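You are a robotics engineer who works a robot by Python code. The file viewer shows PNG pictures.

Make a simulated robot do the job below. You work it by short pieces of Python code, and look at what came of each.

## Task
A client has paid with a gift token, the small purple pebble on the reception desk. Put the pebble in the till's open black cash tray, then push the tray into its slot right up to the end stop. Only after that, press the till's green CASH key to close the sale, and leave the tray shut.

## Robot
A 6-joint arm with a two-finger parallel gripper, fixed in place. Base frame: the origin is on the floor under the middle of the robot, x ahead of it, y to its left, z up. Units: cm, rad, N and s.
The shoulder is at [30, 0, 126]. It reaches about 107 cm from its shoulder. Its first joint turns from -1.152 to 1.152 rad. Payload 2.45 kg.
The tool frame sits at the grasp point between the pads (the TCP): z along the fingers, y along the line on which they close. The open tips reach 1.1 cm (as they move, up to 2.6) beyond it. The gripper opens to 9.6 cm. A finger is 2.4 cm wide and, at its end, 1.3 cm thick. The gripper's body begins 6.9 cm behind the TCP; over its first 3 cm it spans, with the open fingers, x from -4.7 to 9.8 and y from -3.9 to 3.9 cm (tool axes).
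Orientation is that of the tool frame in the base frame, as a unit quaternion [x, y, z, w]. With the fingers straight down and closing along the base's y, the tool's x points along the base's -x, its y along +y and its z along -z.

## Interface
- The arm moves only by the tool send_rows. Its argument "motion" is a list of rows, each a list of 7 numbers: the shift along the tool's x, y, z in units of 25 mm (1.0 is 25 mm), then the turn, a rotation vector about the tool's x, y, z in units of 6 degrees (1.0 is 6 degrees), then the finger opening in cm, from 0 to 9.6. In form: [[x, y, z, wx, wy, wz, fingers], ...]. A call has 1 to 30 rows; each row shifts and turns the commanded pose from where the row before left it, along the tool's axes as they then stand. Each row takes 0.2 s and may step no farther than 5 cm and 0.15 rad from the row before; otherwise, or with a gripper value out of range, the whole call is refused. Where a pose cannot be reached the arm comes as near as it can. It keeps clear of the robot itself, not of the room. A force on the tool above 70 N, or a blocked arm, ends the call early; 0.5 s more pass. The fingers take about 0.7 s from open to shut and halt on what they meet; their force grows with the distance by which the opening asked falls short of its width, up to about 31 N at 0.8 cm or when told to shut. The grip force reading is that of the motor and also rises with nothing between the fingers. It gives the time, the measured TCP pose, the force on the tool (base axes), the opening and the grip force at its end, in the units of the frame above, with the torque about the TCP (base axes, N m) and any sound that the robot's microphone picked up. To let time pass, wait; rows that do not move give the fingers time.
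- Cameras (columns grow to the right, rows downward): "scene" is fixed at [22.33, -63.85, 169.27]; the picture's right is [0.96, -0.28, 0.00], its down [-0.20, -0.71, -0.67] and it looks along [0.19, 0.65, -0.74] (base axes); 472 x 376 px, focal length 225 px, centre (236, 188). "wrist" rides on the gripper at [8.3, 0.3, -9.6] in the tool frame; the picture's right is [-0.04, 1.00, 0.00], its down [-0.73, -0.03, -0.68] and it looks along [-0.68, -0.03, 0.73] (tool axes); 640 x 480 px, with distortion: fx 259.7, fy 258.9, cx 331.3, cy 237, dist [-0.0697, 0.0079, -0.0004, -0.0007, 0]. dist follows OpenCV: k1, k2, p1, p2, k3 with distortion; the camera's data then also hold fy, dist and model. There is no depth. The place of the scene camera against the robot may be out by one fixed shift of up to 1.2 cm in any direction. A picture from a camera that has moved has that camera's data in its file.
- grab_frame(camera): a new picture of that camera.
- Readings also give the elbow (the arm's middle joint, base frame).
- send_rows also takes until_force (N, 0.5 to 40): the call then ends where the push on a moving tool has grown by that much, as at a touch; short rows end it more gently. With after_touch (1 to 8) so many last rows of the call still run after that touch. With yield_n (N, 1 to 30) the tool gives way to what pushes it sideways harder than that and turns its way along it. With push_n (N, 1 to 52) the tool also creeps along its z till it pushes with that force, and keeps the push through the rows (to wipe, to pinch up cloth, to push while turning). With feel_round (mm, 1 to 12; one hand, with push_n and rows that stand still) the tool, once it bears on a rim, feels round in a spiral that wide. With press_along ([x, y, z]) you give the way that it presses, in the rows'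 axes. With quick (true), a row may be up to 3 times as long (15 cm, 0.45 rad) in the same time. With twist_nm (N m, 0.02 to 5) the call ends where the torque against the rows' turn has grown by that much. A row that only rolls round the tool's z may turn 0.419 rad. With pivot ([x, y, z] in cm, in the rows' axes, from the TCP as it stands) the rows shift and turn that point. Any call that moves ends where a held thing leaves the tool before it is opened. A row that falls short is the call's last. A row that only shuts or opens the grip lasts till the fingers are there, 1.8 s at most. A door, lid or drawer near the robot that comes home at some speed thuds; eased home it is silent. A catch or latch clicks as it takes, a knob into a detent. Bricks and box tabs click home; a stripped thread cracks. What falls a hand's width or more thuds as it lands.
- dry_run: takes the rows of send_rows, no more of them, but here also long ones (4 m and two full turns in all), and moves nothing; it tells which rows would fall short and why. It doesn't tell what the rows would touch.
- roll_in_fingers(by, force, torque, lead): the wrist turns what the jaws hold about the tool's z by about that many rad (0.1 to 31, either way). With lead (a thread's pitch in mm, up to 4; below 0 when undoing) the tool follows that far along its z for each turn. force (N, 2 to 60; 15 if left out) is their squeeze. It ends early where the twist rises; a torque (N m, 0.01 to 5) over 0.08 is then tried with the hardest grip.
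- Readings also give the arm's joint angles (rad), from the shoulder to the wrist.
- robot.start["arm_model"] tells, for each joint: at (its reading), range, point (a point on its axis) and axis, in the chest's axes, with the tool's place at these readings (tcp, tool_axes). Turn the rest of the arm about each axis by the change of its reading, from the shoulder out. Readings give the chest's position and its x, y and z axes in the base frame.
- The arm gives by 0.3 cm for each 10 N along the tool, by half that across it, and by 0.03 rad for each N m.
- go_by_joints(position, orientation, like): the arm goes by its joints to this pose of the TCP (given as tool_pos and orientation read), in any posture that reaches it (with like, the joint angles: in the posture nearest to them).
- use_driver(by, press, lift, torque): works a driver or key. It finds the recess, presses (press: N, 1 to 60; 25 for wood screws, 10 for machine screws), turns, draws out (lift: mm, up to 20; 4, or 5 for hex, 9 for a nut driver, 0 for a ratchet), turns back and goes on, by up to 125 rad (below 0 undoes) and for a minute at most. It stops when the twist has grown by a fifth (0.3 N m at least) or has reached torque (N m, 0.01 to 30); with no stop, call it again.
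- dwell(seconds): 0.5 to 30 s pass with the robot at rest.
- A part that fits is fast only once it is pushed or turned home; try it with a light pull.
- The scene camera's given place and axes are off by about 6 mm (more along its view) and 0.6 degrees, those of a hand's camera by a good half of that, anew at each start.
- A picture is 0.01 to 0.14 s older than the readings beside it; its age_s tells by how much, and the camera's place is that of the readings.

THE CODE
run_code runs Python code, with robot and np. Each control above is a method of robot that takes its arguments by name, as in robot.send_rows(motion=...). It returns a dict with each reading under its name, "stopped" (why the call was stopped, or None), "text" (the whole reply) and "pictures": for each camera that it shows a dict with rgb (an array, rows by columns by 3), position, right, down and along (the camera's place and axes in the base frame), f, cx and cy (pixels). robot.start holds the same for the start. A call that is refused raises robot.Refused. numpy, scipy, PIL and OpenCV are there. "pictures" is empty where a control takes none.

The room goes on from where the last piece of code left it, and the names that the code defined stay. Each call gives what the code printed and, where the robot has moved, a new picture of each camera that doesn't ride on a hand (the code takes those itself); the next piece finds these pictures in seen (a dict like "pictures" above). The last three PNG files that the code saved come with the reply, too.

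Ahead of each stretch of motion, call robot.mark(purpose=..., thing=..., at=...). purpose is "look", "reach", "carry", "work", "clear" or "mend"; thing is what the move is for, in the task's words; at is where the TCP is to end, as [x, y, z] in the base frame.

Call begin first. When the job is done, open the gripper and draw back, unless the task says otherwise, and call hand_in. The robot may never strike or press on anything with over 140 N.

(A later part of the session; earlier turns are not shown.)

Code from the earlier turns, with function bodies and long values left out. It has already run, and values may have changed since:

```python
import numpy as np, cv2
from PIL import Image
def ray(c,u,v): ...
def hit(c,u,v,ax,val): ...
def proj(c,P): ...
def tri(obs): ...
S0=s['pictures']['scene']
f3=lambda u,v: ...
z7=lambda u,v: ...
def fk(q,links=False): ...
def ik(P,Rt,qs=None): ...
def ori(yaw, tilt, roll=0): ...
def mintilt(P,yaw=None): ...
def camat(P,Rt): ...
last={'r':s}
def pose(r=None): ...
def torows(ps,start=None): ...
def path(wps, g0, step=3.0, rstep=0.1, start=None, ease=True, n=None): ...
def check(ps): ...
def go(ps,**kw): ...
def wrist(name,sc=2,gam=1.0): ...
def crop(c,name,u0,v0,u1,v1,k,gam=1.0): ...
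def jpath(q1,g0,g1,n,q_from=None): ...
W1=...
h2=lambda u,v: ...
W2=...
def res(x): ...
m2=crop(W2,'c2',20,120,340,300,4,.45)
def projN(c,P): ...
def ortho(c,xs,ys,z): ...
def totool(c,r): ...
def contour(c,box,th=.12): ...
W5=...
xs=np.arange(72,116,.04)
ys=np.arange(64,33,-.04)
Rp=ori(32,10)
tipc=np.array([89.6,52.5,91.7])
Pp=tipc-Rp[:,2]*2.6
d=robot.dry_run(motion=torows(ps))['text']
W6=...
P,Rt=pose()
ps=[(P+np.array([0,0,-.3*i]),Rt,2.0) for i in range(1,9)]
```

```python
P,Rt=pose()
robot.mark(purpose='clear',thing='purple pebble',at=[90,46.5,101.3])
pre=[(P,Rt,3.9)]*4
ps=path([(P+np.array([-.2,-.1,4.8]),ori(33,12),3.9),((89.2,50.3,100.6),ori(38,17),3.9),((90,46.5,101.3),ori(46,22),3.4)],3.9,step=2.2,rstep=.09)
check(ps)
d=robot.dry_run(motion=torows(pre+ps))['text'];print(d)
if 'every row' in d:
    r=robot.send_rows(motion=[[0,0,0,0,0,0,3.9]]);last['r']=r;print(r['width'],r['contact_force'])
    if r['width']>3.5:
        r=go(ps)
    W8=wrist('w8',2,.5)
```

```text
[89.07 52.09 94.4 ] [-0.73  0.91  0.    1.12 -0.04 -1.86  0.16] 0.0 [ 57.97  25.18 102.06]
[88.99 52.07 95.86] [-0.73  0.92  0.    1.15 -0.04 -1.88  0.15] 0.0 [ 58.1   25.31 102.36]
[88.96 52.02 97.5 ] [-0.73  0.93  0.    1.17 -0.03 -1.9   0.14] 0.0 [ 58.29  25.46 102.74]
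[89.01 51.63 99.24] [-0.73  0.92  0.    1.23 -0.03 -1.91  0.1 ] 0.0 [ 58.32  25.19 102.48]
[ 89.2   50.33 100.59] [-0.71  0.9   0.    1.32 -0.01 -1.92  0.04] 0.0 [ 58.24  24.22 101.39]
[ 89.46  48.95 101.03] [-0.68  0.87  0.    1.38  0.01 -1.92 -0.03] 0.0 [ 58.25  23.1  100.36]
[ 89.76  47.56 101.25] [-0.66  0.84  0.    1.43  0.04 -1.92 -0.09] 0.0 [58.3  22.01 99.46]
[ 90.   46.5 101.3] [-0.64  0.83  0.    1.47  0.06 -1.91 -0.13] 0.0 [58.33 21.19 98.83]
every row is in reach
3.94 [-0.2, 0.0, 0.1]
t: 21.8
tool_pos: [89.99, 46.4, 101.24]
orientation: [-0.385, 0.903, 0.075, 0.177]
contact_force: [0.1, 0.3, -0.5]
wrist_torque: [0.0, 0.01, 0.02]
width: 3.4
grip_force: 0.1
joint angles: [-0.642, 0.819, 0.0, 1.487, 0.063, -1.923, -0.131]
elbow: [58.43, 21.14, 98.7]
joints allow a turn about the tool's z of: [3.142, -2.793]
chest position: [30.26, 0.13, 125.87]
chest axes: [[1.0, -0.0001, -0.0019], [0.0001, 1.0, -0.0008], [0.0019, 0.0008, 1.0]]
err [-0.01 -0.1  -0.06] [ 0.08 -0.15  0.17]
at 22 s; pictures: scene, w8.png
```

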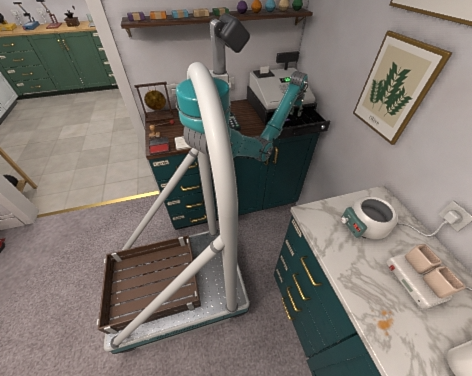

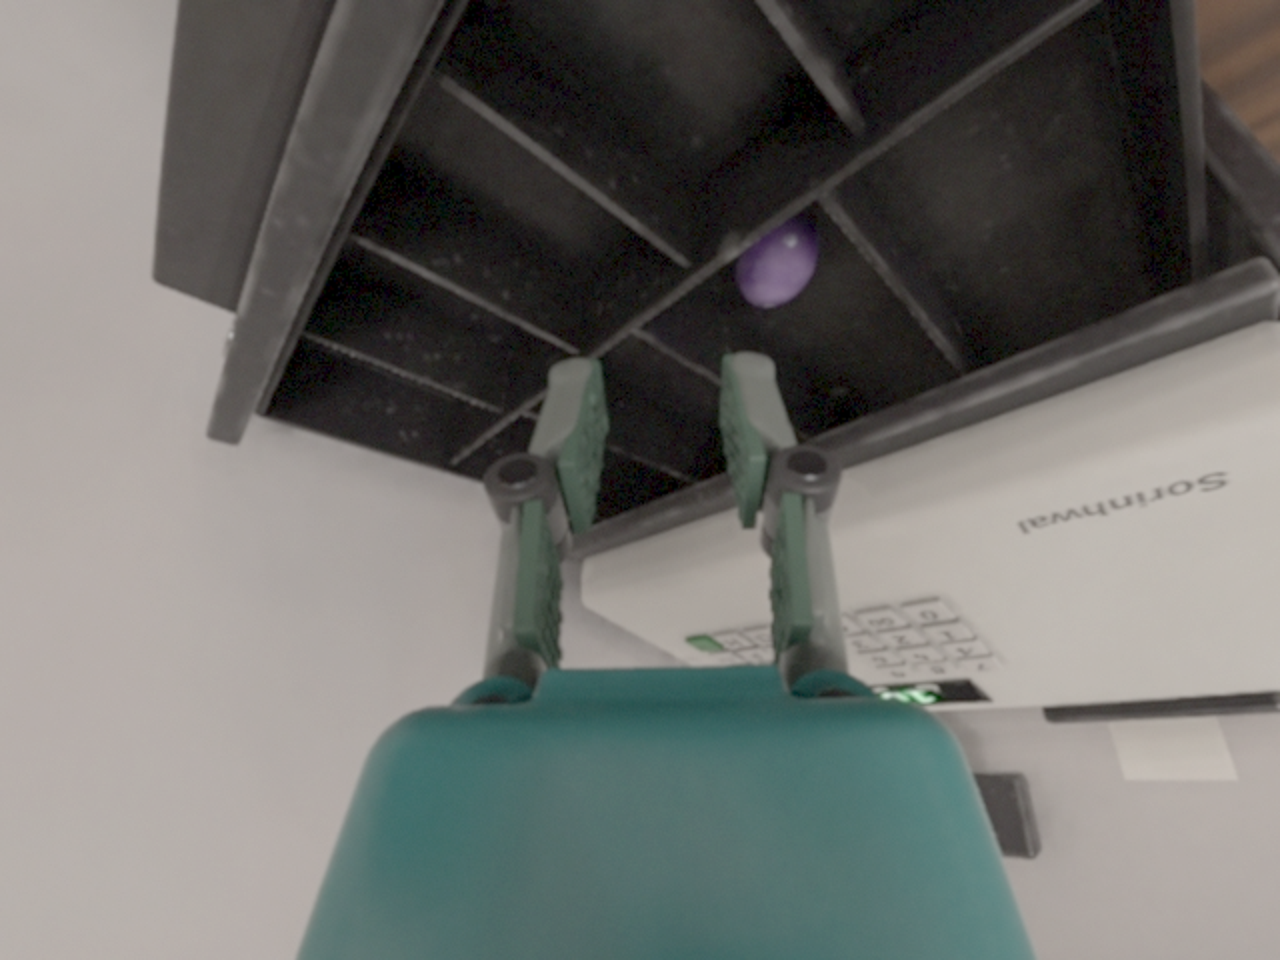

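```python
print('handle R end',hit(W8,*h2(154,278),2,94.7),hit(W8,*h2(178,2),2,94.7))
Rh=ori(78,38)
Q0=np.array([92.7,30.9,94.9])
ps=path([((91.3,37,101.2),ori(60,32),1.2),((92.4,31.6,98.8),ori(72,38),0),(Q0,Rh,0)],3.4,step=2.6,rstep=.09)
check(ps)
for y in (40,50): print(ik(np.array([92.7,y,94.9]),Rh,np.array(last['r']['joint angles'])))
d=robot.dry_run(motion=torows(ps))['text'];print(d)
if 'every row' in d:
    robot.mark(purpose='reach',thing='cash tray',at=Q0.tolist())
    r=go(ps)
    W9=wrist('w9',2,.6)
```

```text
handle R end [100.9   34.73  94.7 ] [91.36 34.73 94.7 ]
[ 90.14  45.07 101.24] [-0.62  0.8   0.    1.51  0.09 -1.91 -0.17] 0.0 [58.27 20.07 97.93]
[ 90.37  43.22 101.24] [-0.58  0.77  0.    1.56  0.14 -1.91 -0.22] 0.0 [58.25 18.64 96.94]
[ 90.67  41.05 101.23] [-0.54  0.74  0.    1.62  0.19 -1.9  -0.29] 0.0 [58.24 16.93 95.89]
[ 91.01  38.74 101.22] [-0.49  0.71  0.    1.66  0.26 -1.9  -0.36] 0.0 [58.23 15.08 94.92]
[ 91.4   36.43 101.17] [-0.44  0.68  0.    1.7   0.34 -1.89 -0.44] 0.0 [58.28 13.21 94.12]
[ 91.86  33.97 100.53] [-0.38  0.66  0.    1.71  0.43 -1.88 -0.53] 0.0 [58.3  11.19 93.37]
[92.26 32.1  99.42] [-0.33  0.64  0.    1.7   0.51 -1.86 -0.62] 0.0 [58.11  9.52 92.68]
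[92.49 31.34 98.11] [-0.3   0.63  0.    1.68  0.56 -1.84 -0.7 ] 0.0 [57.93  8.69 92.31]
[92.63 30.99 96.35] [-0.29  0.61  0.    1.64  0.58 -1.83 -0.76] 0.0 [57.64  8.25 91.95]
[92.7 30.9 94.9] [-0.29  0.6   0.    1.62  0.59 -1.82 -0.81] 0.0 [57.37  8.02 91.68]
(array([-0.42,  0.67,  0.  ,  1.5 ,  0.53, -1.72, -0.74]), np.float64(9.808826583869973e-15))
(array([-0.55,  0.77,  0.  ,  1.31,  0.46, -1.58, -0.69]), np.float64(1.599191361908897e-14))
every row is in reach
t: 24.9
tool_pos: [92.66, 30.96, 94.84]
orientation: [-0.593, 0.737, 0.203, 0.252]
contact_force: [0.4, -0.3, 1.1]
wrist_torque: [0.05, 0.0, 0.01]
width: 0.02
grip_force: 25.7
joint angles: [-0.286, 0.6, 0.0, 1.635, 0.588, -1.827, -0.796]
elbow: [57.34, 8.02, 91.79]
joints allow a turn about the tool's z of: [3.665, -2.094]
chest position: [30.27, 0.09, 125.87]
chest axes: [[1.0, 0.0, -0.002], [0.0, 1.0, -0.0005], [0.002, 0.0005, 1.0]]
err [-0.04  0.06 -0.06] [-0.22  0.07 -0.35]
at 25 s; pictures: scene, w9.png
```

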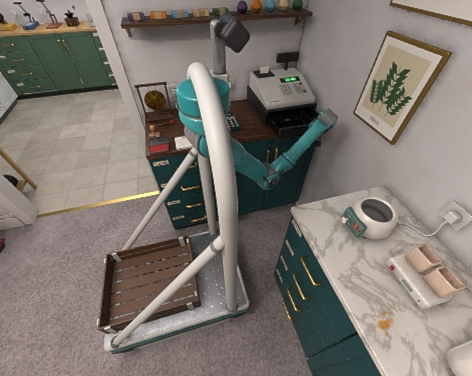

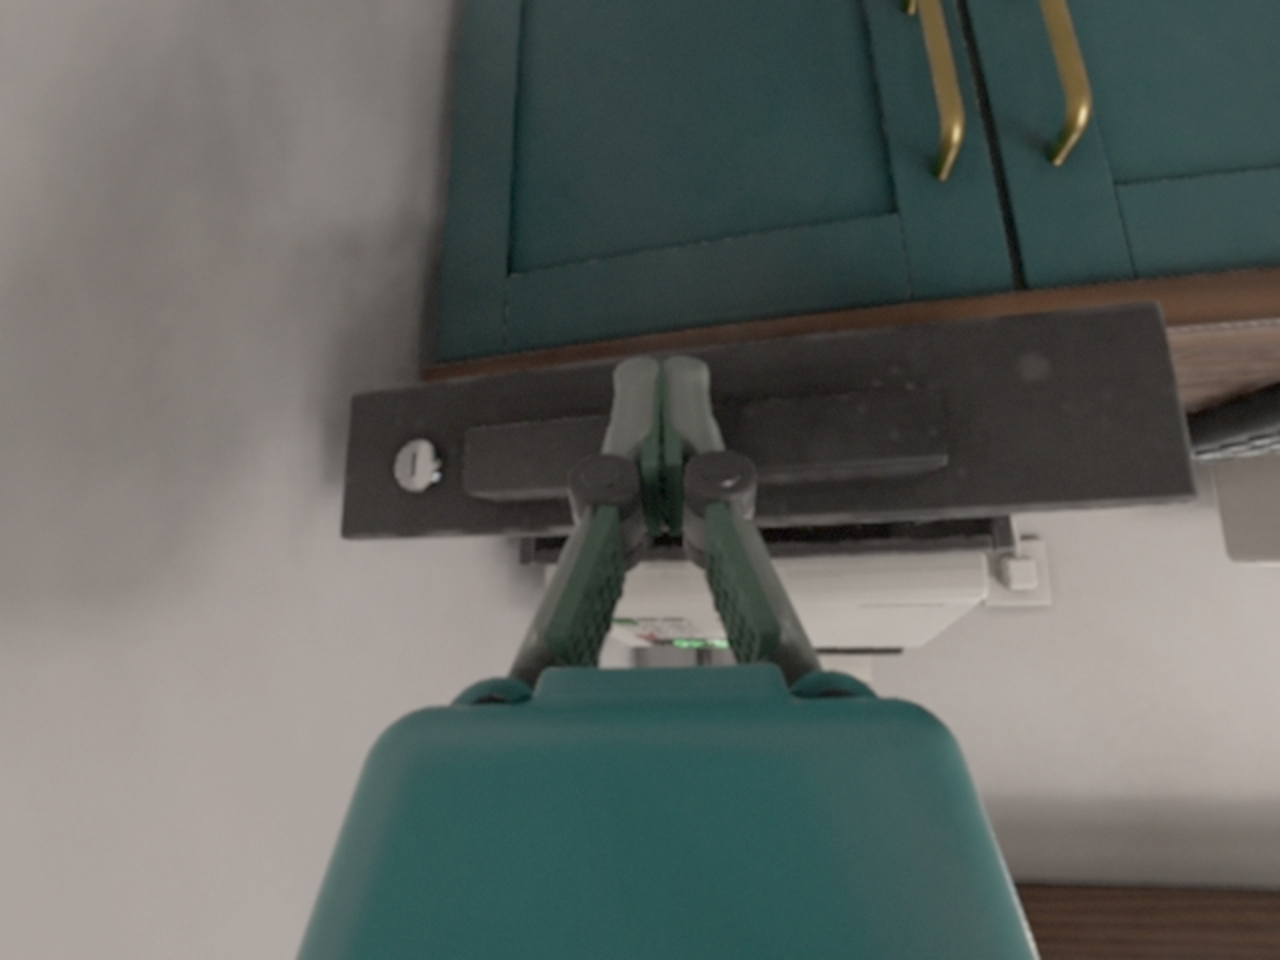

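```python
print(hit(W9,*h2(600,417),1,34.8),hit(W9,*h2(570,490),1,34.8),hit(W9,*h2(760,470),1,34.8))
print('panel',[hit(W9,*h2(*p),1,37.5) for p in[(352,395),(342,537),(1158,302),(1195,495)]])
P,Rt=pose()
ys=np.cumsum([.5,.6,.6,.8,1.0,1.2,1.3,1.3,1.3,1.3,1.3,1.3,1.2,1.0,.8,.6,.5])
ps=[(P+np.array([0,y,0]),Rt,0) for y in ys];print(ps[-1][0])
robot.mark(purpose='work',thing='cash tray',at=[92.7,50.8,94.9])
r=go(ps)
W10=wrist('w10',2,.6)
```

```text
[95.89 34.8  92.53] [96.98 34.8  94.97] [90.67 34.8  94.72]
panel [array([109.43,  37.5 ,  89.37]), array([109.38,  37.5 ,  96.05]), array([77.1 , 37.5 , 89.45]), array([77.17, 37.5 , 96.  ])]
[92.66 47.56 94.84]
t: 28.7
tool_pos: [92.62, 47.49, 94.89]
orientation: [-0.593, 0.738, 0.202, 0.251]
contact_force: [0.8, -2.8, -1.0]
wrist_torque: [-0.06, -0.03, 0.0]
width: 0.02
grip_force: 25.1
joint angles: [-0.522, 0.731, 0.0, 1.388, 0.469, -1.632, -0.684]
elbow: [58.11, 16.42, 95.52]
joints allow a turn about the tool's z of: [3.665, -2.269]
chest position: [30.27, 0.11, 125.87]
chest axes: [[1.0, -0.0001, -0.002], [0.0001, 1.0, -0.0007], [0.002, 0.0007, 1.0]]
err [-0.04 -0.07  0.05] [-0.18  0.05 -0.07]
at 29 s; pictures: scene, w10.png
```

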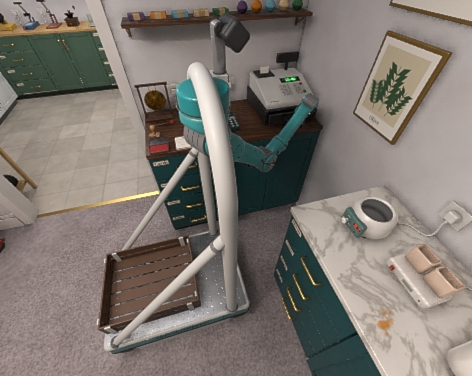

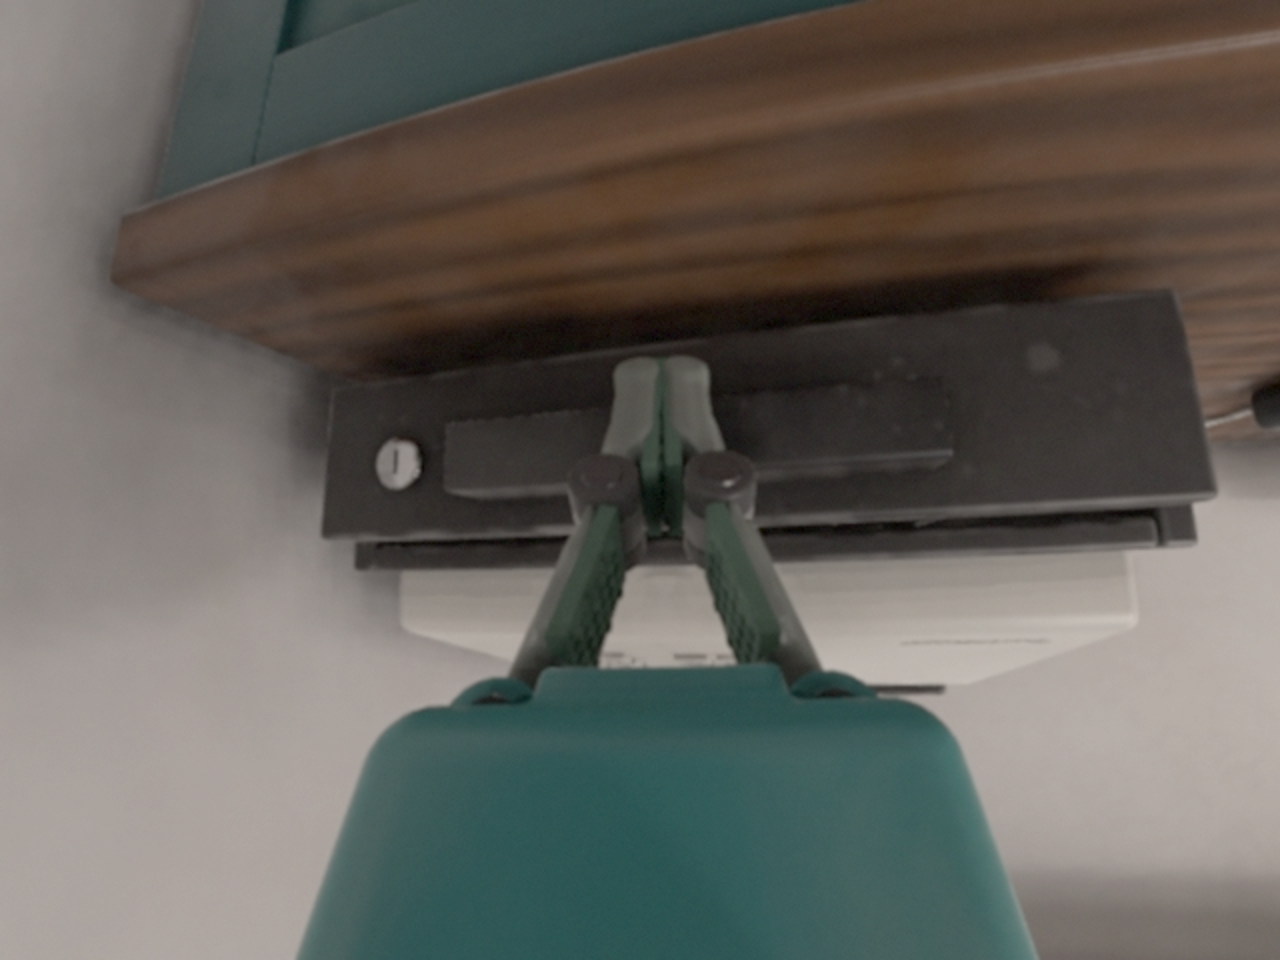

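```python
P,Rt=pose()
ps=[(P+np.array([0,.35*i,0]),Rt,0) for i in range(1,17)]
r=go(ps,until_force=14)
W11=wrist('w11',2,.6)
```

```text
t: 31.1
tool_pos: [92.45, 49.82, 95.03]
orientation: [-0.593, 0.738, 0.202, 0.251]
contact_force: [-0.3, -3.4, -1.3]
wrist_torque: [-0.08, 0.01, -0.01]
width: 0.02
grip_force: 25.0
joint angles: [-0.552, 0.757, 0.0, 1.339, 0.456, -1.602, -0.674]
elbow: [58.64, 17.28, 96.53]
joints allow a turn about the tool's z of: [3.665, -2.269]
chest position: [30.27, 0.12, 125.87]
chest axes: [[1.0, 0.0002, -0.002], [-0.0002, 1.0, -0.0006], [0.002, 0.0006, 1.0]]
heard: click
stopped in row 10: the force on the tool changed by as much as was asked; the commanded pose now lies on the row's line, as far along as the tool got
err [-0.17 -3.27  0.14] [0. 0. 0.]
at 31 s; pictures: scene, w11.png
```

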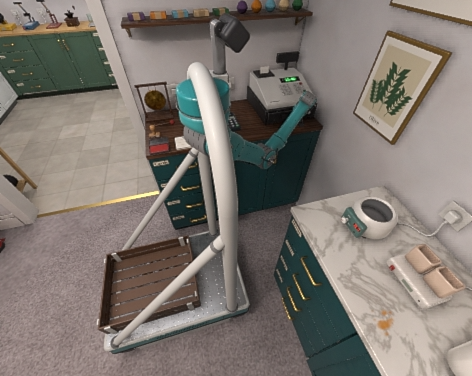

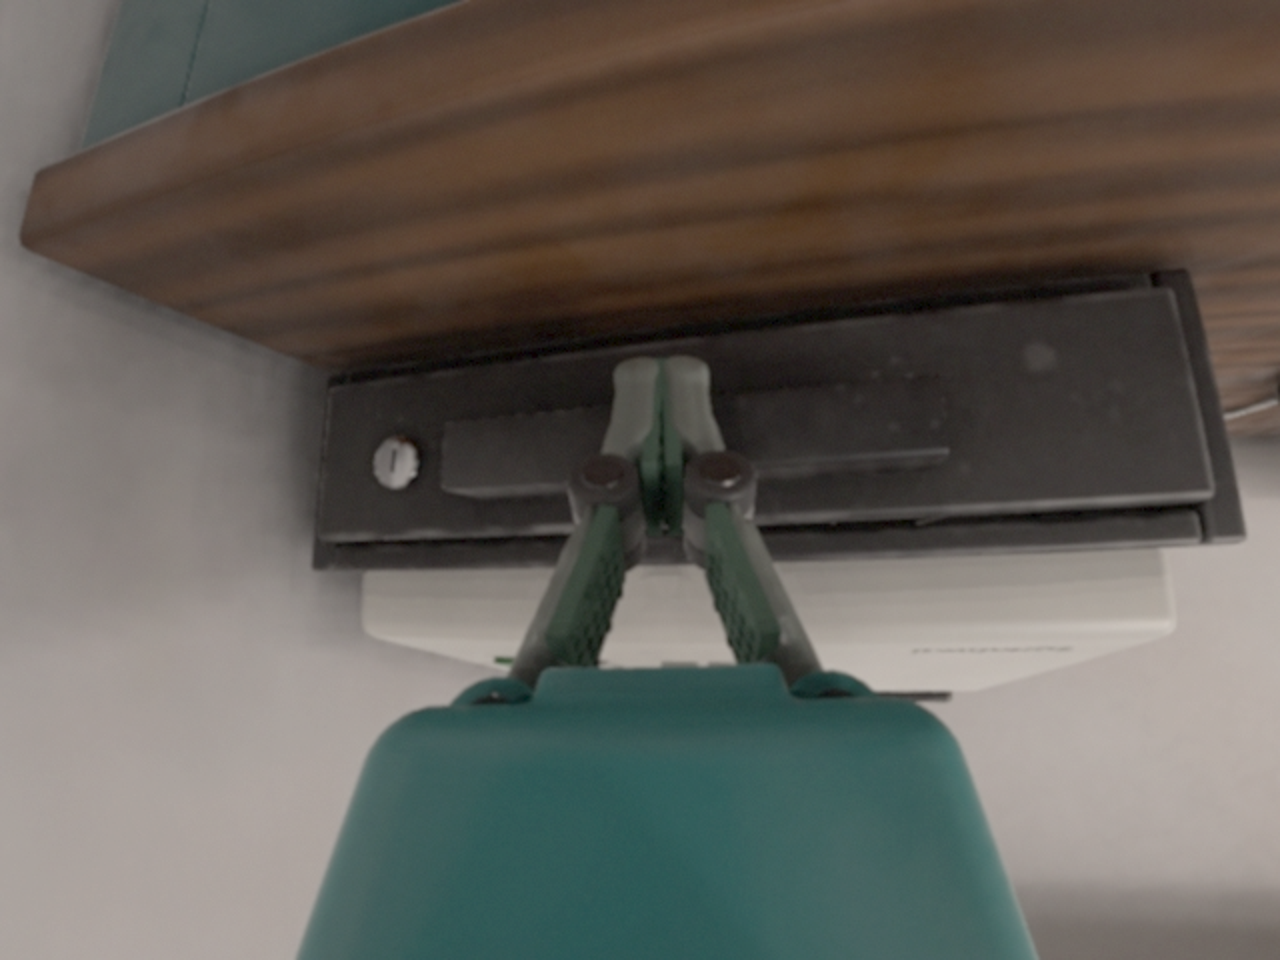

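```python
for n,a,b in [('panelBL',(1158,302),(1172,289)),('panelTL',(1195,495),(1213,494)),('panelBR',(352,395),(330,387)),('panelTR',(342,537),(319,538))]:
    X=hit(W9,*h2(*a),1,37.5); print(n,X,hit(W11,*h2(*b),0,X[0]))
print('caseTL',tri([(W9,*h2(1017,548)),(W10,*h2(1197,543)),(W11,*h2(1245,539)),(W5,*h2(1175,285)),(W2,*h2(630,528))]))
print('caseTR',tri([(W9,*h2(521,563)),(W10,*h2(355,569)),(W11,*h2(313,568)),(W5,*h2(447,540)),(W2,*h2(353,548))]))
print('innerTL',tri([(W10,*h2(1160,545)),(W11,*h2(1202,542)),(W5,*h2(1125,292))]))
crop(W11,'c1',520,120,640,290,6,.45);crop(W11,'c2',140,170,260,300,7,.45)
Image.fromarray(seen['scene']['rgb'][50:150,235:335]).resize((1000,1000),Image.BICUBIC).save('s1.png')
```

```text
panelBL [77.1  37.5  89.45] [77.1  55.31 89.57]
panelTL [77.17 37.5  96.  ] [77.17 55.29 96.16]
panelBR [109.43  37.5   89.37] [109.43  55.32  89.43]
panelTR [109.38  37.5   96.05] [109.38  55.38  96.27]
caseTL (array([75.46, 56.76, 97.48]), [0.15355989607721196, 0.03489106483175001, 0.05409070187268996, 0.09583497928138095, 0.14910256003624478])
caseTR (array([111.11,  56.76,  97.4 ]), [0.13089171449783488, 0.10136565881284766, 0.16174045068711962, 0.015248855719390645, 0.12979215118568613])
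innerTL (array([76.9 , 56.35, 97.48]), [0.056480312797753014, 0.10251849468348694, 0.13535751417701722])
at 31 s; pictures: c1.png, c2.png, s1.png
```

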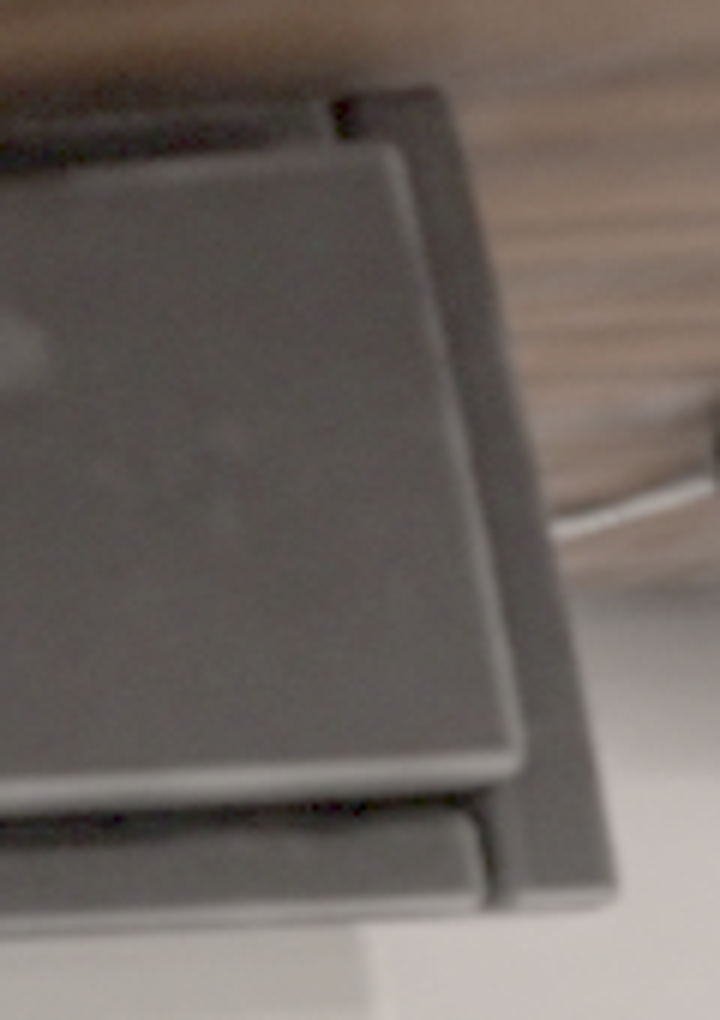

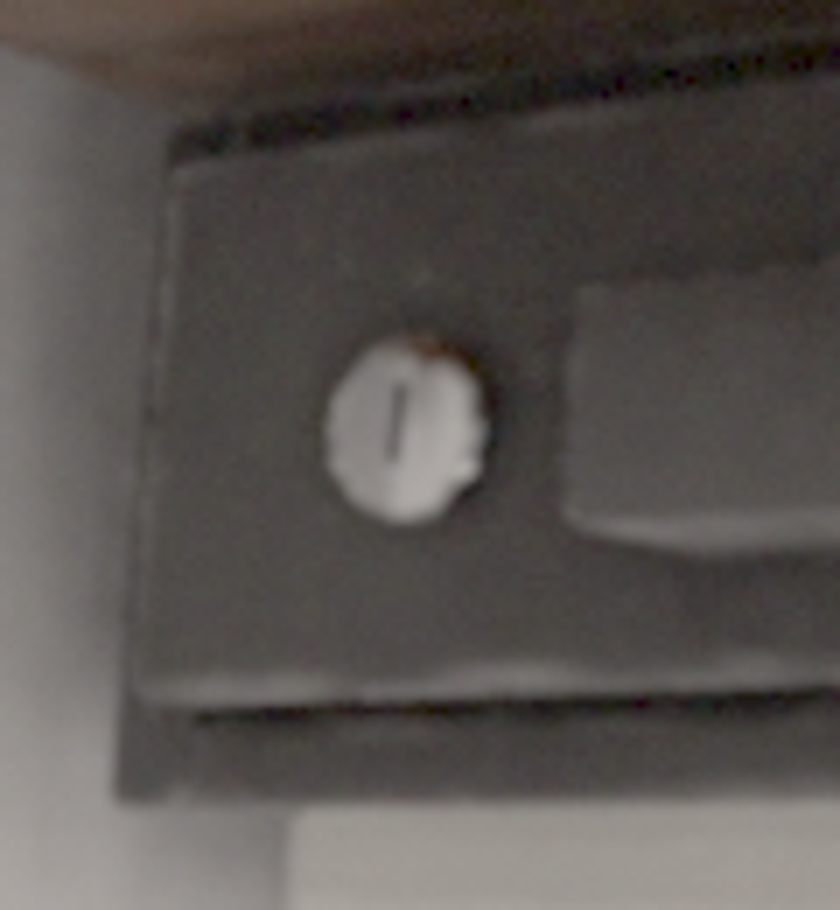

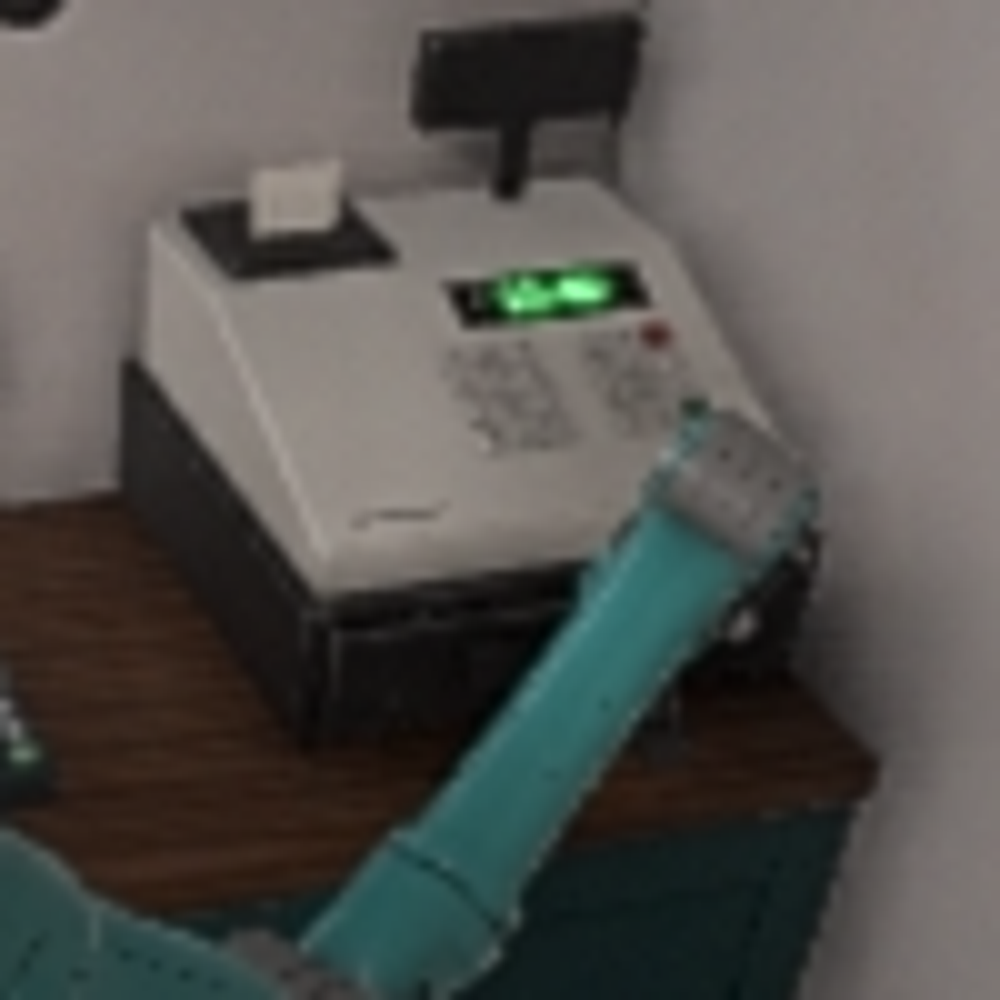

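```python
def green(c,box):
    u0,v0,u1,v1=box; im=c['rgb'][v0:v1,u0:u1].astype(float)
    g=(im[...,1]-(im[...,0]+im[...,2])/2); g=np.clip(g-.4*g.max(),0,None)
    V,U=np.mgrid[v0:v1,u0:u1]; return (U*g).sum()/g.sum(),(V*g).sum()/g.sum()
ob=[(W1,*green(W1,(372,245,390,257))),(W5,*green(W5,(288,308,312,325))),(W8,*green(W8,(340,313,366,330))),(W9,*h2(625,622))]
print([o[1:] for o in ob]);print(tri(ob),tri(ob+[(S0,*green(S0,(301,87,309,95)))]))
print('upper corners',tri([(W1,*h2(1018,455)),(W5,*h2(1152,412)),(W2,*h2(634,576)),(W11,*h2(1172,625))]),tri([(W1,*h2(1075,537)),(W5,*h2(1155,678)),(W2,*h2(780,648))]))
a_=np.radians(18.5);nk=np.array([0,-np.sin(a_),np.cos(a_)]);es=np.array([0,np.cos(a_),np.sin(a_)]);ex=np.array([1.,0,0])
KF=np.array([ex,es,nk])
key=tri(ob)[0]
qn=np.array(last['r']['joint angles'])
for yw,t,ro in [(41,46,0),(41,46,-25),(41,46,25),(41,48,-30),(50,48,-20),(55,50,-10),(60,52,0)]:
    Rk=ori(yw,t,ro); Pk=key-Rk@np.array([1.1,.8,2.5])
    q,e=ik(Pk,Rk,qn); print((yw,t,ro),Pk,q,round(e,2),'axes in key frame',(KF@Rk).T.round(2).tolist(),'cam',Pk+Rk@np.array([9.8,0,-6.9]))
m4=crop(W11,'c1',280,165,385,280,9,.6)
```

```text
[(np.float64(379.8972746331237), np.float64(250.38679245283018)), (np.float64(299.2894546332046), np.float64(316.0583976833977)), (np.float64(351.97859531772576), np.float64(321.17458193979934)), (312.25, 310.75)]
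(array([105.1 ,  64.61, 102.85]), [0.21095674761889538, 0.1159891385757374, 0.11261177937200731, 0.10333794259020915]) (array([105.43,  64.79, 102.85]), [0.12650066175350672, 0.20458935046603616, 0.22222864879125118, 0.3132630258775594, 0.6412179880862676])
upper corners (array([ 76.95,  58.61, 100.34]), [0.24230557617779952, 0.0700654855314128, 0.21594720638111767, 0.1003537299607808]) (array([ 77.19,  80.06, 107.42]), [0.6785507216748722, 0.32250055707928893, 0.38234869589623505])
(41, 46, 0) [104.84  63.32 105.38] [-0.7   1.21  0.    0.63  0.01 -1.04 -0.02] 0.0 axes in key frame [[-0.52, -0.66, -0.54], [-0.66, 0.72, -0.24], [0.54, 0.23, -0.81]] cam [ 95.96  55.6  103.12]
(41, 46, -25) [104.61  63.84 105.55] [-0.71  1.22  0.    0.62  0.01 -1.03 -0.45] 0.0 axes in key frame [[-0.2, -0.9, -0.39], [-0.82, 0.37, -0.44], [0.54, 0.23, -0.81]] cam [ 98.92  53.41 103.95]
(41, 46, 25) [104.86  62.83 105.06] [-0.69  1.19  0.    0.66  0.02 -1.05  0.41] 0.0 axes in key frame [[-0.75, -0.3, -0.59], [-0.37, 0.93, 0.01], [0.54, 0.23, -0.81]] cam [ 93.75  58.65 103.47]
(41, 48, -30) [104.47  63.87 105.53] [-0.71  1.18  0.    0.68  0.01 -1.02 -0.53] 0.0 axes in key frame [[-0.11, -0.92, -0.37], [-0.82, 0.29, -0.49], [0.56, 0.25, -0.79]] cam [ 99.53  53.09 103.84]
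(50, 48, -20) [104.75  63.61 105.5 ] [-0.67  1.2   0.    0.64  0.18 -1.02 -0.58] 0.0 axes in key frame [[-0.14, -0.89, -0.44], [-0.87, 0.33, -0.38], [0.48, 0.33, -0.82]] cam [100.06  52.81 103.27]
(55, 50, -10) [104.94  63.34 105.4 ] [-0.65  1.19  0.    0.65  0.28 -1.01 -0.53] 0.0 axes in key frame [[-0.22, -0.83, -0.52], [-0.87, 0.41, -0.28], [0.44, 0.39, -0.81]] cam [ 99.74  52.95 102.44]
(60, 52, 0) [105.14  63.09 105.26] [-0.62  1.19  0.    0.64  0.39 -1.   -0.49] 0.0 axes in key frame [[-0.31, -0.76, -0.58], [-0.87, 0.47, -0.16], [0.39, 0.45, -0.8]] cam [ 99.41  53.15 101.78]
at 31 s; pictures: c1.png
```

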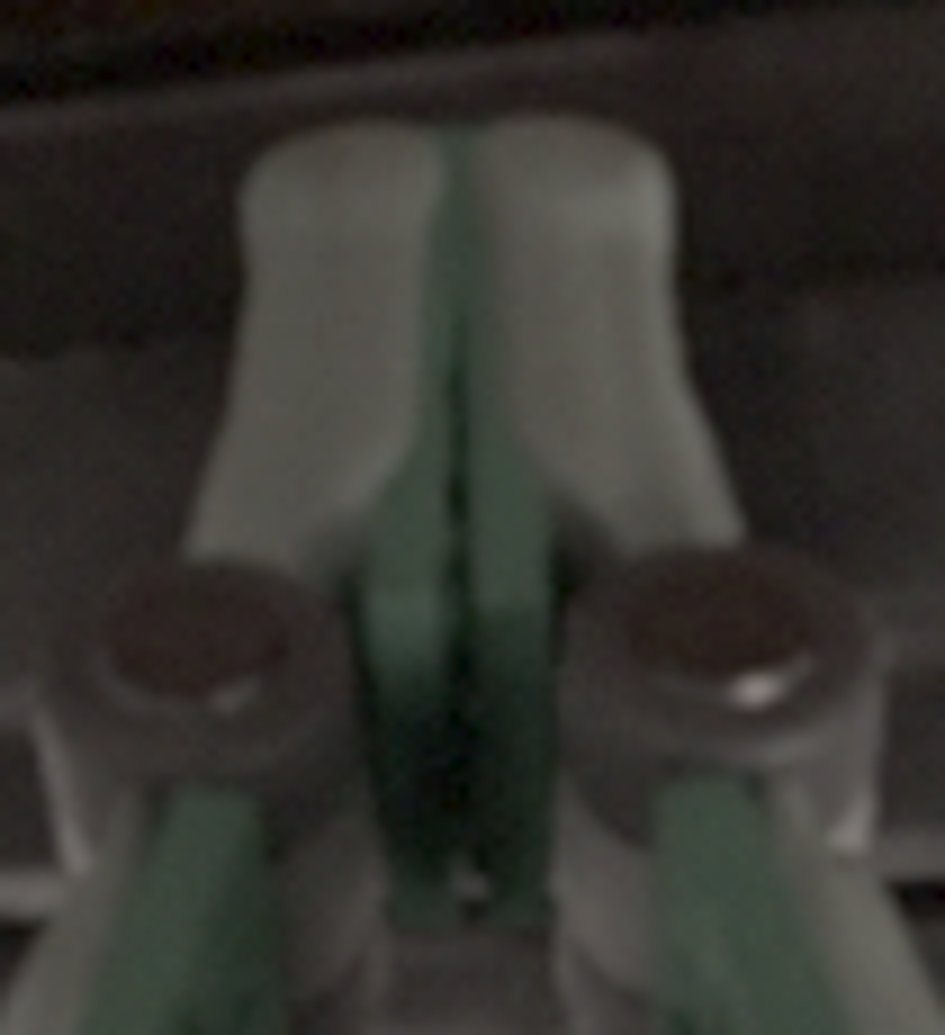

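```python
key=np.array([105.2,64.7,102.85]);Rk=ori(43,47,-15);corner=np.array([1.1,.85,2.35])
Pk=key-Rk@corner; Hk=Pk+nk*4.5;print(Pk,Hk)
P,Rt=pose()
ps=path([(P+np.array([0.1,-1.6,1.2]),ori(76,39),0),((95.5,50,103),ori(64,43,-5),0),((100.5,56.5,108.6),ori(51,46,-11),0),(Hk,Rk,0)],0,step=2.6,rstep=.09)
check(ps)
d=robot.dry_run(motion=torows(ps))['text'];print(d)
if 'every row' in d:
    robot.mark(purpose='reach',thing='green CASH key',at=Hk.round(1).tolist())
    r=go(ps)
    W12=wrist('w12',2,.8)
```

```text
[104.95  63.73 105.39] [104.95  62.3  109.66]
[92.49 48.61 95.7 ] [-0.54  0.75  0.    1.37  0.46 -1.61 -0.66] 0.0 [58.46 16.9  96.09]
[92.66 48.25 96.83] [-0.53  0.74  0.    1.4   0.46 -1.61 -0.64] 0.0 [58.44 16.75 95.99]
[93.26 48.55 98.62] [-0.54  0.76  0.    1.42  0.44 -1.6  -0.6 ] 0.0 [58.74 17.12 96.49]
[ 94.29  49.16 100.85] [-0.54  0.79  0.    1.41  0.41 -1.58 -0.57] 0.0 [59.36 17.78 97.51]
[ 95.48  49.98 102.96] [-0.55  0.82  0.    1.4   0.37 -1.55 -0.53] 0.0 [59.97 18.54 98.66]
[ 96.66  51.19 104.79] [-0.57  0.86  0.    1.36  0.33 -1.52 -0.5 ] 0.0 [ 60.6   19.6  100.15]
[ 97.97  52.93 106.52] [-0.59  0.91  0.    1.3   0.28 -1.48 -0.47] 0.0 [ 61.22  20.94 102.01]
[ 99.33  54.89 107.89] [-0.61  0.96  0.    1.22  0.23 -1.43 -0.44] 0.0 [ 61.72  22.32 104.  ]
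[100.68  56.73 108.67] [-0.63  1.01  0.    1.14  0.18 -1.37 -0.41] 0.0 [ 62.1   23.55 105.9 ]
[101.98  58.43 109.14] [-0.65  1.07  0.    1.04  0.14 -1.3  -0.39] 0.0 [ 62.5   24.67 108.03]
[103.18  59.99 109.46] [-0.66  1.12  0.    0.93  0.11 -1.24 -0.37] 0.0 [ 62.86  25.68 110.24]
[104.19  61.32 109.62] [-0.67  1.17  0.    0.82  0.08 -1.18 -0.35] 0.0 [ 63.16  26.52 112.4 ]
[104.95  62.3  109.66] [-0.68  1.21  0.    0.73  0.06 -1.12 -0.33] 0.0 [ 63.38  27.13 114.28]
every row is in reach
t: 34.8
tool_pos: [105.08, 62.4, 109.76]
orientation: [-0.444, 0.8, 0.102, 0.39]
contact_force: [0.0, -0.3, -0.2]
wrist_torque: [0.01, 0.01, 0.05]
width: 0.02
grip_force: 25.3
joint angles: [-0.681, 1.196, 0.0, 0.775, 0.065, -1.141, -0.335]
elbow: [63.09, 27.04, 113.5]
joints allow a turn about the tool's z of: [3.316, -2.618]
chest position: [30.27, 0.16, 125.87]
chest axes: [[1.0, 0.0001, -0.002], [-0.0001, 1.0, -0.001], [0.002, 0.001, 1.0]]
err [0.13 0.1  0.1 ] [ 0.72 -0.09  0.26]
at 35 s; pictures: scene, w12.png
```

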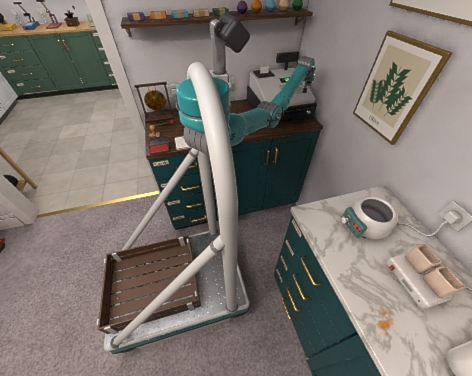

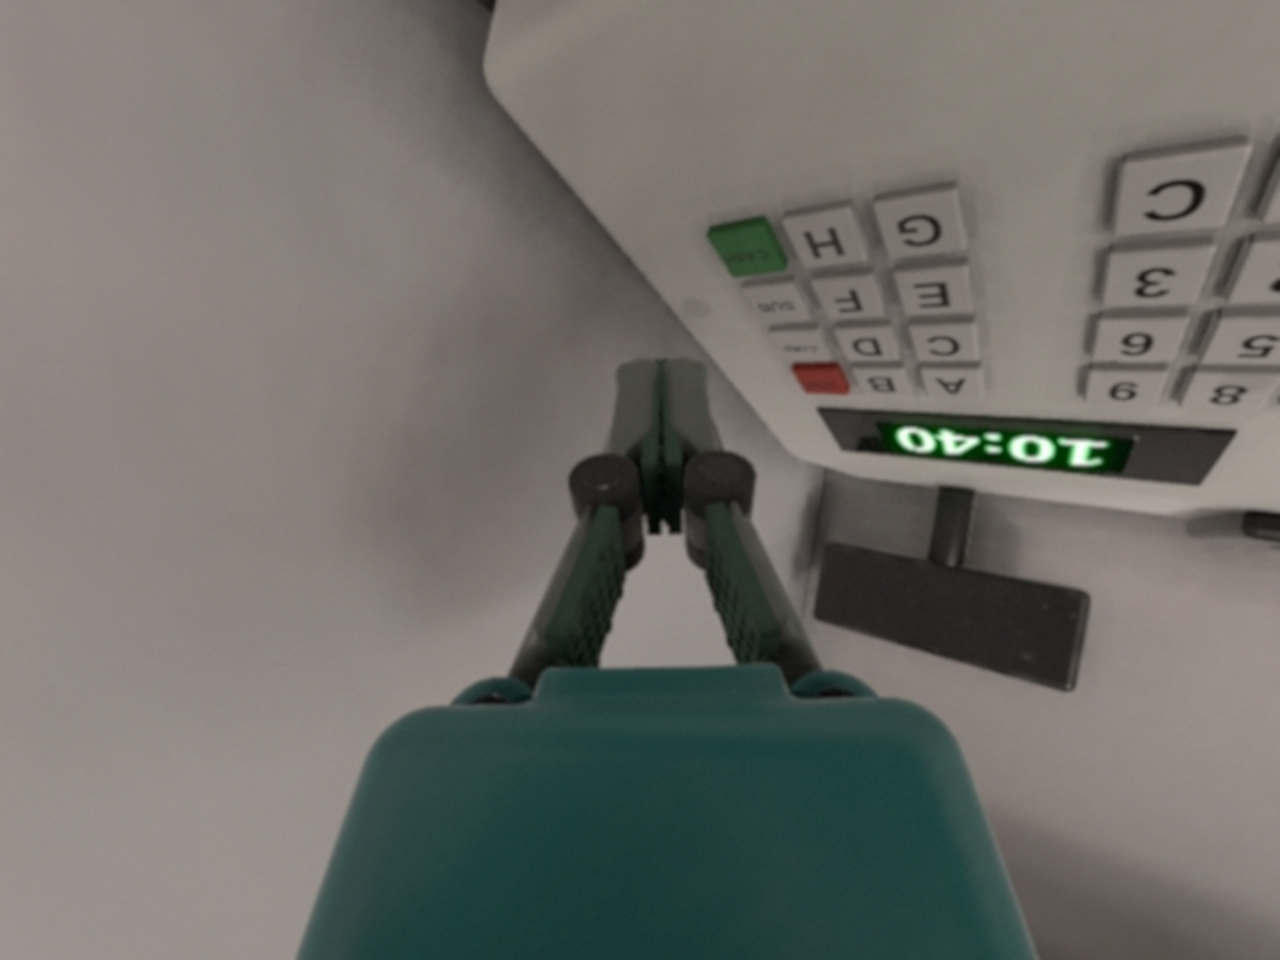

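```python
m5=crop(W12,'c1',340,85,450,205,9,.8)
g12=green(W12,(350,104,398,142));print(g12)
ob2=ob+[(W12,*g12)]
print(tri(ob2)); print(tri([ob[1],ob[2],(W12,*g12)])); print(tri([ob[0],ob[3],(W12,*g12)]))
print('red',tri([(W1,*h2(797,519)),(W12,*h2(821,378)),(W9,*h2(650,638))]))
print('C key',tri([(W5,*h2(733,615)),(W12,*h2(1178,198))]),'G',tri([(W5,*h2(657,628)),(W12,*h2(920,230))]))
print('upperFR',tri([(W12,*h2(486,72)),(W11,*h2(364,628)),(W8,*h2(583,600))]))
```

```text
(np.float64(374.2871824085678), np.float64(123.49759598951805))
(array([105.39,  65.05, 102.88]), [0.23677603185852128, 0.030630263955810373, 0.20610981233019185, 0.19930930000141703, 0.23890262705205])
(array([105.85,  65.62, 102.71]), [0.08444462744653786, 0.13773663259729368, 0.16463156921276761])
(array([105.41,  65.11, 102.96]), [0.24108874517982246, 0.231208219256008, 0.144613695856494])
red (array([104.99,  71.44, 105.32]), [0.09590454453615278, 0.26561451988688656, 0.3450123044997912])
C key (array([ 95.7 ,  65.67, 102.92]), [0.12445060959969956, 0.1244506095996846]) G (array([100.69,  65.27, 103.13]), [0.14419020558954296, 0.1441902055895249])
upperFR (array([109.93,  58.56, 100.32]), [0.18451457920118172, 0.21482170653537108, 0.33982066153132284])
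at 35 s; pictures: c1.png
```

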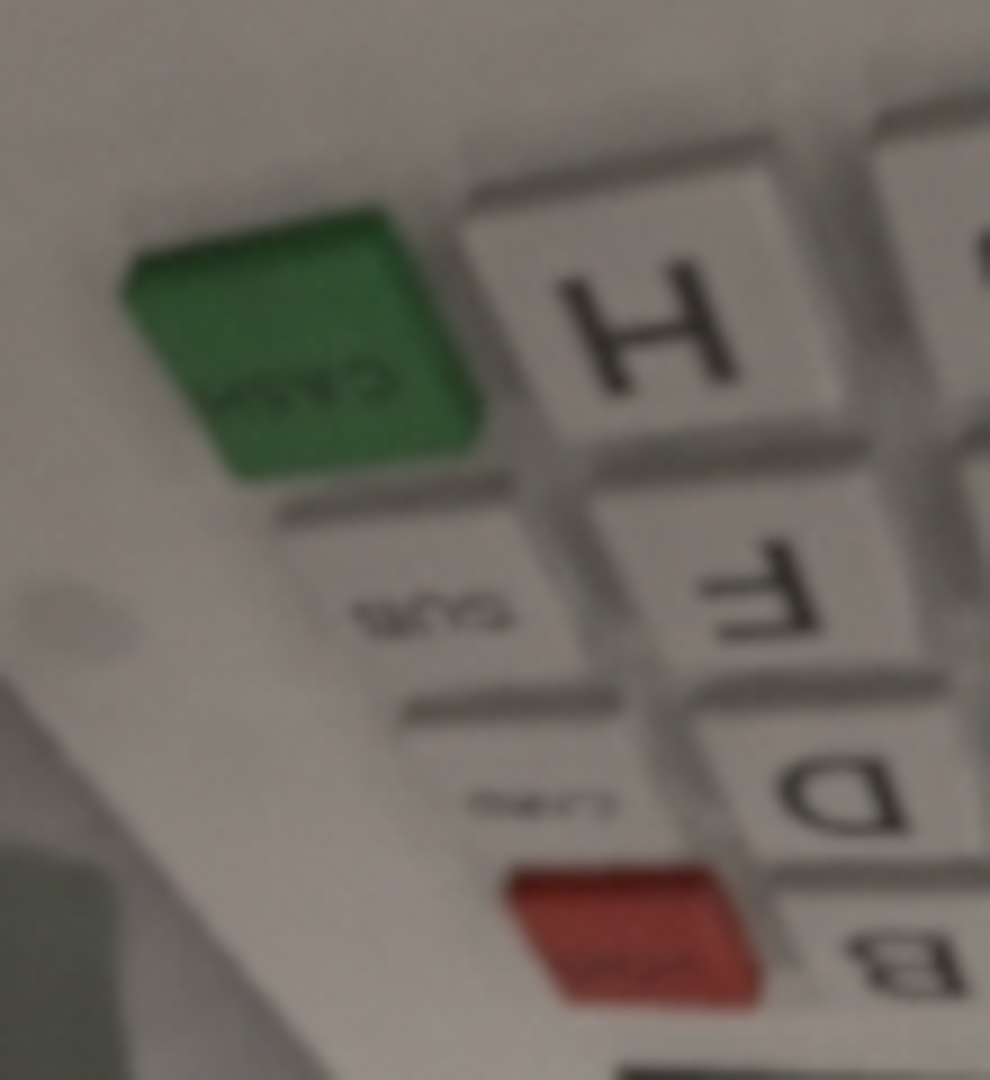

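```python
def hitp(c,u,v,P0,n):
    o,d=ray(c,u,v);return o+d*((P0-o)@n)/(d@n)
k0=np.array([105.4,65.1,102.98])
cs=[hitp(W12,*m5(*p),k0,nk) for p in[(125,285),(378,240),(470,455),(238,483)]]
kc=np.mean(cs,0);print(kc,[KF@(c-kc) for c in cs])
print('SUB front',KF@(hitp(W12,*m5(400,515),k0,nk)-kc),'H right',KF@(hitp(W12,*m5(510,330),k0,nk)-kc))
T12=totool(W12,last['r'])
print('tip px in tool',[hit(T12,*h2(*p),2,2.5) for p in[(662,359),(700,362),(706,370),(618,372)]])
aim=kc+.1*ex-.2*es
P,Rt=pose()
Pk=aim-Rt@np.array([1.0,.75,2.35]);print(Pk)
ps=path([(Pk+nk*1.1,Rt,0)],0,n=5)
robot.mark(purpose='reach',thing='green CASH key',at=(Pk+nk*1.1).round(1).tolist())
r=go(ps)
W13=wrist('w13',2,.8);m6=crop(W13,'c1',295,130,415,240,9,.8)
```

```text
[105.61  65.42 103.09] [array([ 0.88, -0.97, -0.  ]), array([-0.99, -0.94, -0.  ]), array([-0.87,  0.96, -0.  ]), array([0.98, 0.95, 0.  ])]
SUB front [-0.12  1.46  0.  ] H right [-1.55 -0.07 -0.  ]
tip px in tool [array([ 1.3 , -0.04,  2.5 ]), array([1.17, 0.97, 2.5 ]), array([0.92, 1.13, 2.5 ]), array([ 0.95, -1.25,  2.5 ])]
[105.35  64.22 105.46]
t: 36.2
tool_pos: [105.28, 63.91, 106.35]
orientation: [-0.444, 0.801, 0.101, 0.389]
contact_force: [0.4, -0.3, 0.2]
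wrist_torque: [0.03, 0.0, 0.0]
width: 0.02
grip_force: 24.8
joint angles: [-0.691, 1.211, 0.0, 0.653, 0.058, -1.038, -0.33]
elbow: [63.23, 27.67, 114.27]
joints allow a turn about the tool's z of: [3.316, -2.618]
chest position: [30.28, 0.16, 125.87]
chest axes: [[1.0, 0.0, -0.002], [0.0, 1.0, -0.0011], [0.002, 0.0011, 1.0]]
err [-0.07  0.04 -0.15] [-0.15  0.09 -0.08]
at 36 s; pictures: scene, w13.png, c1.png
```

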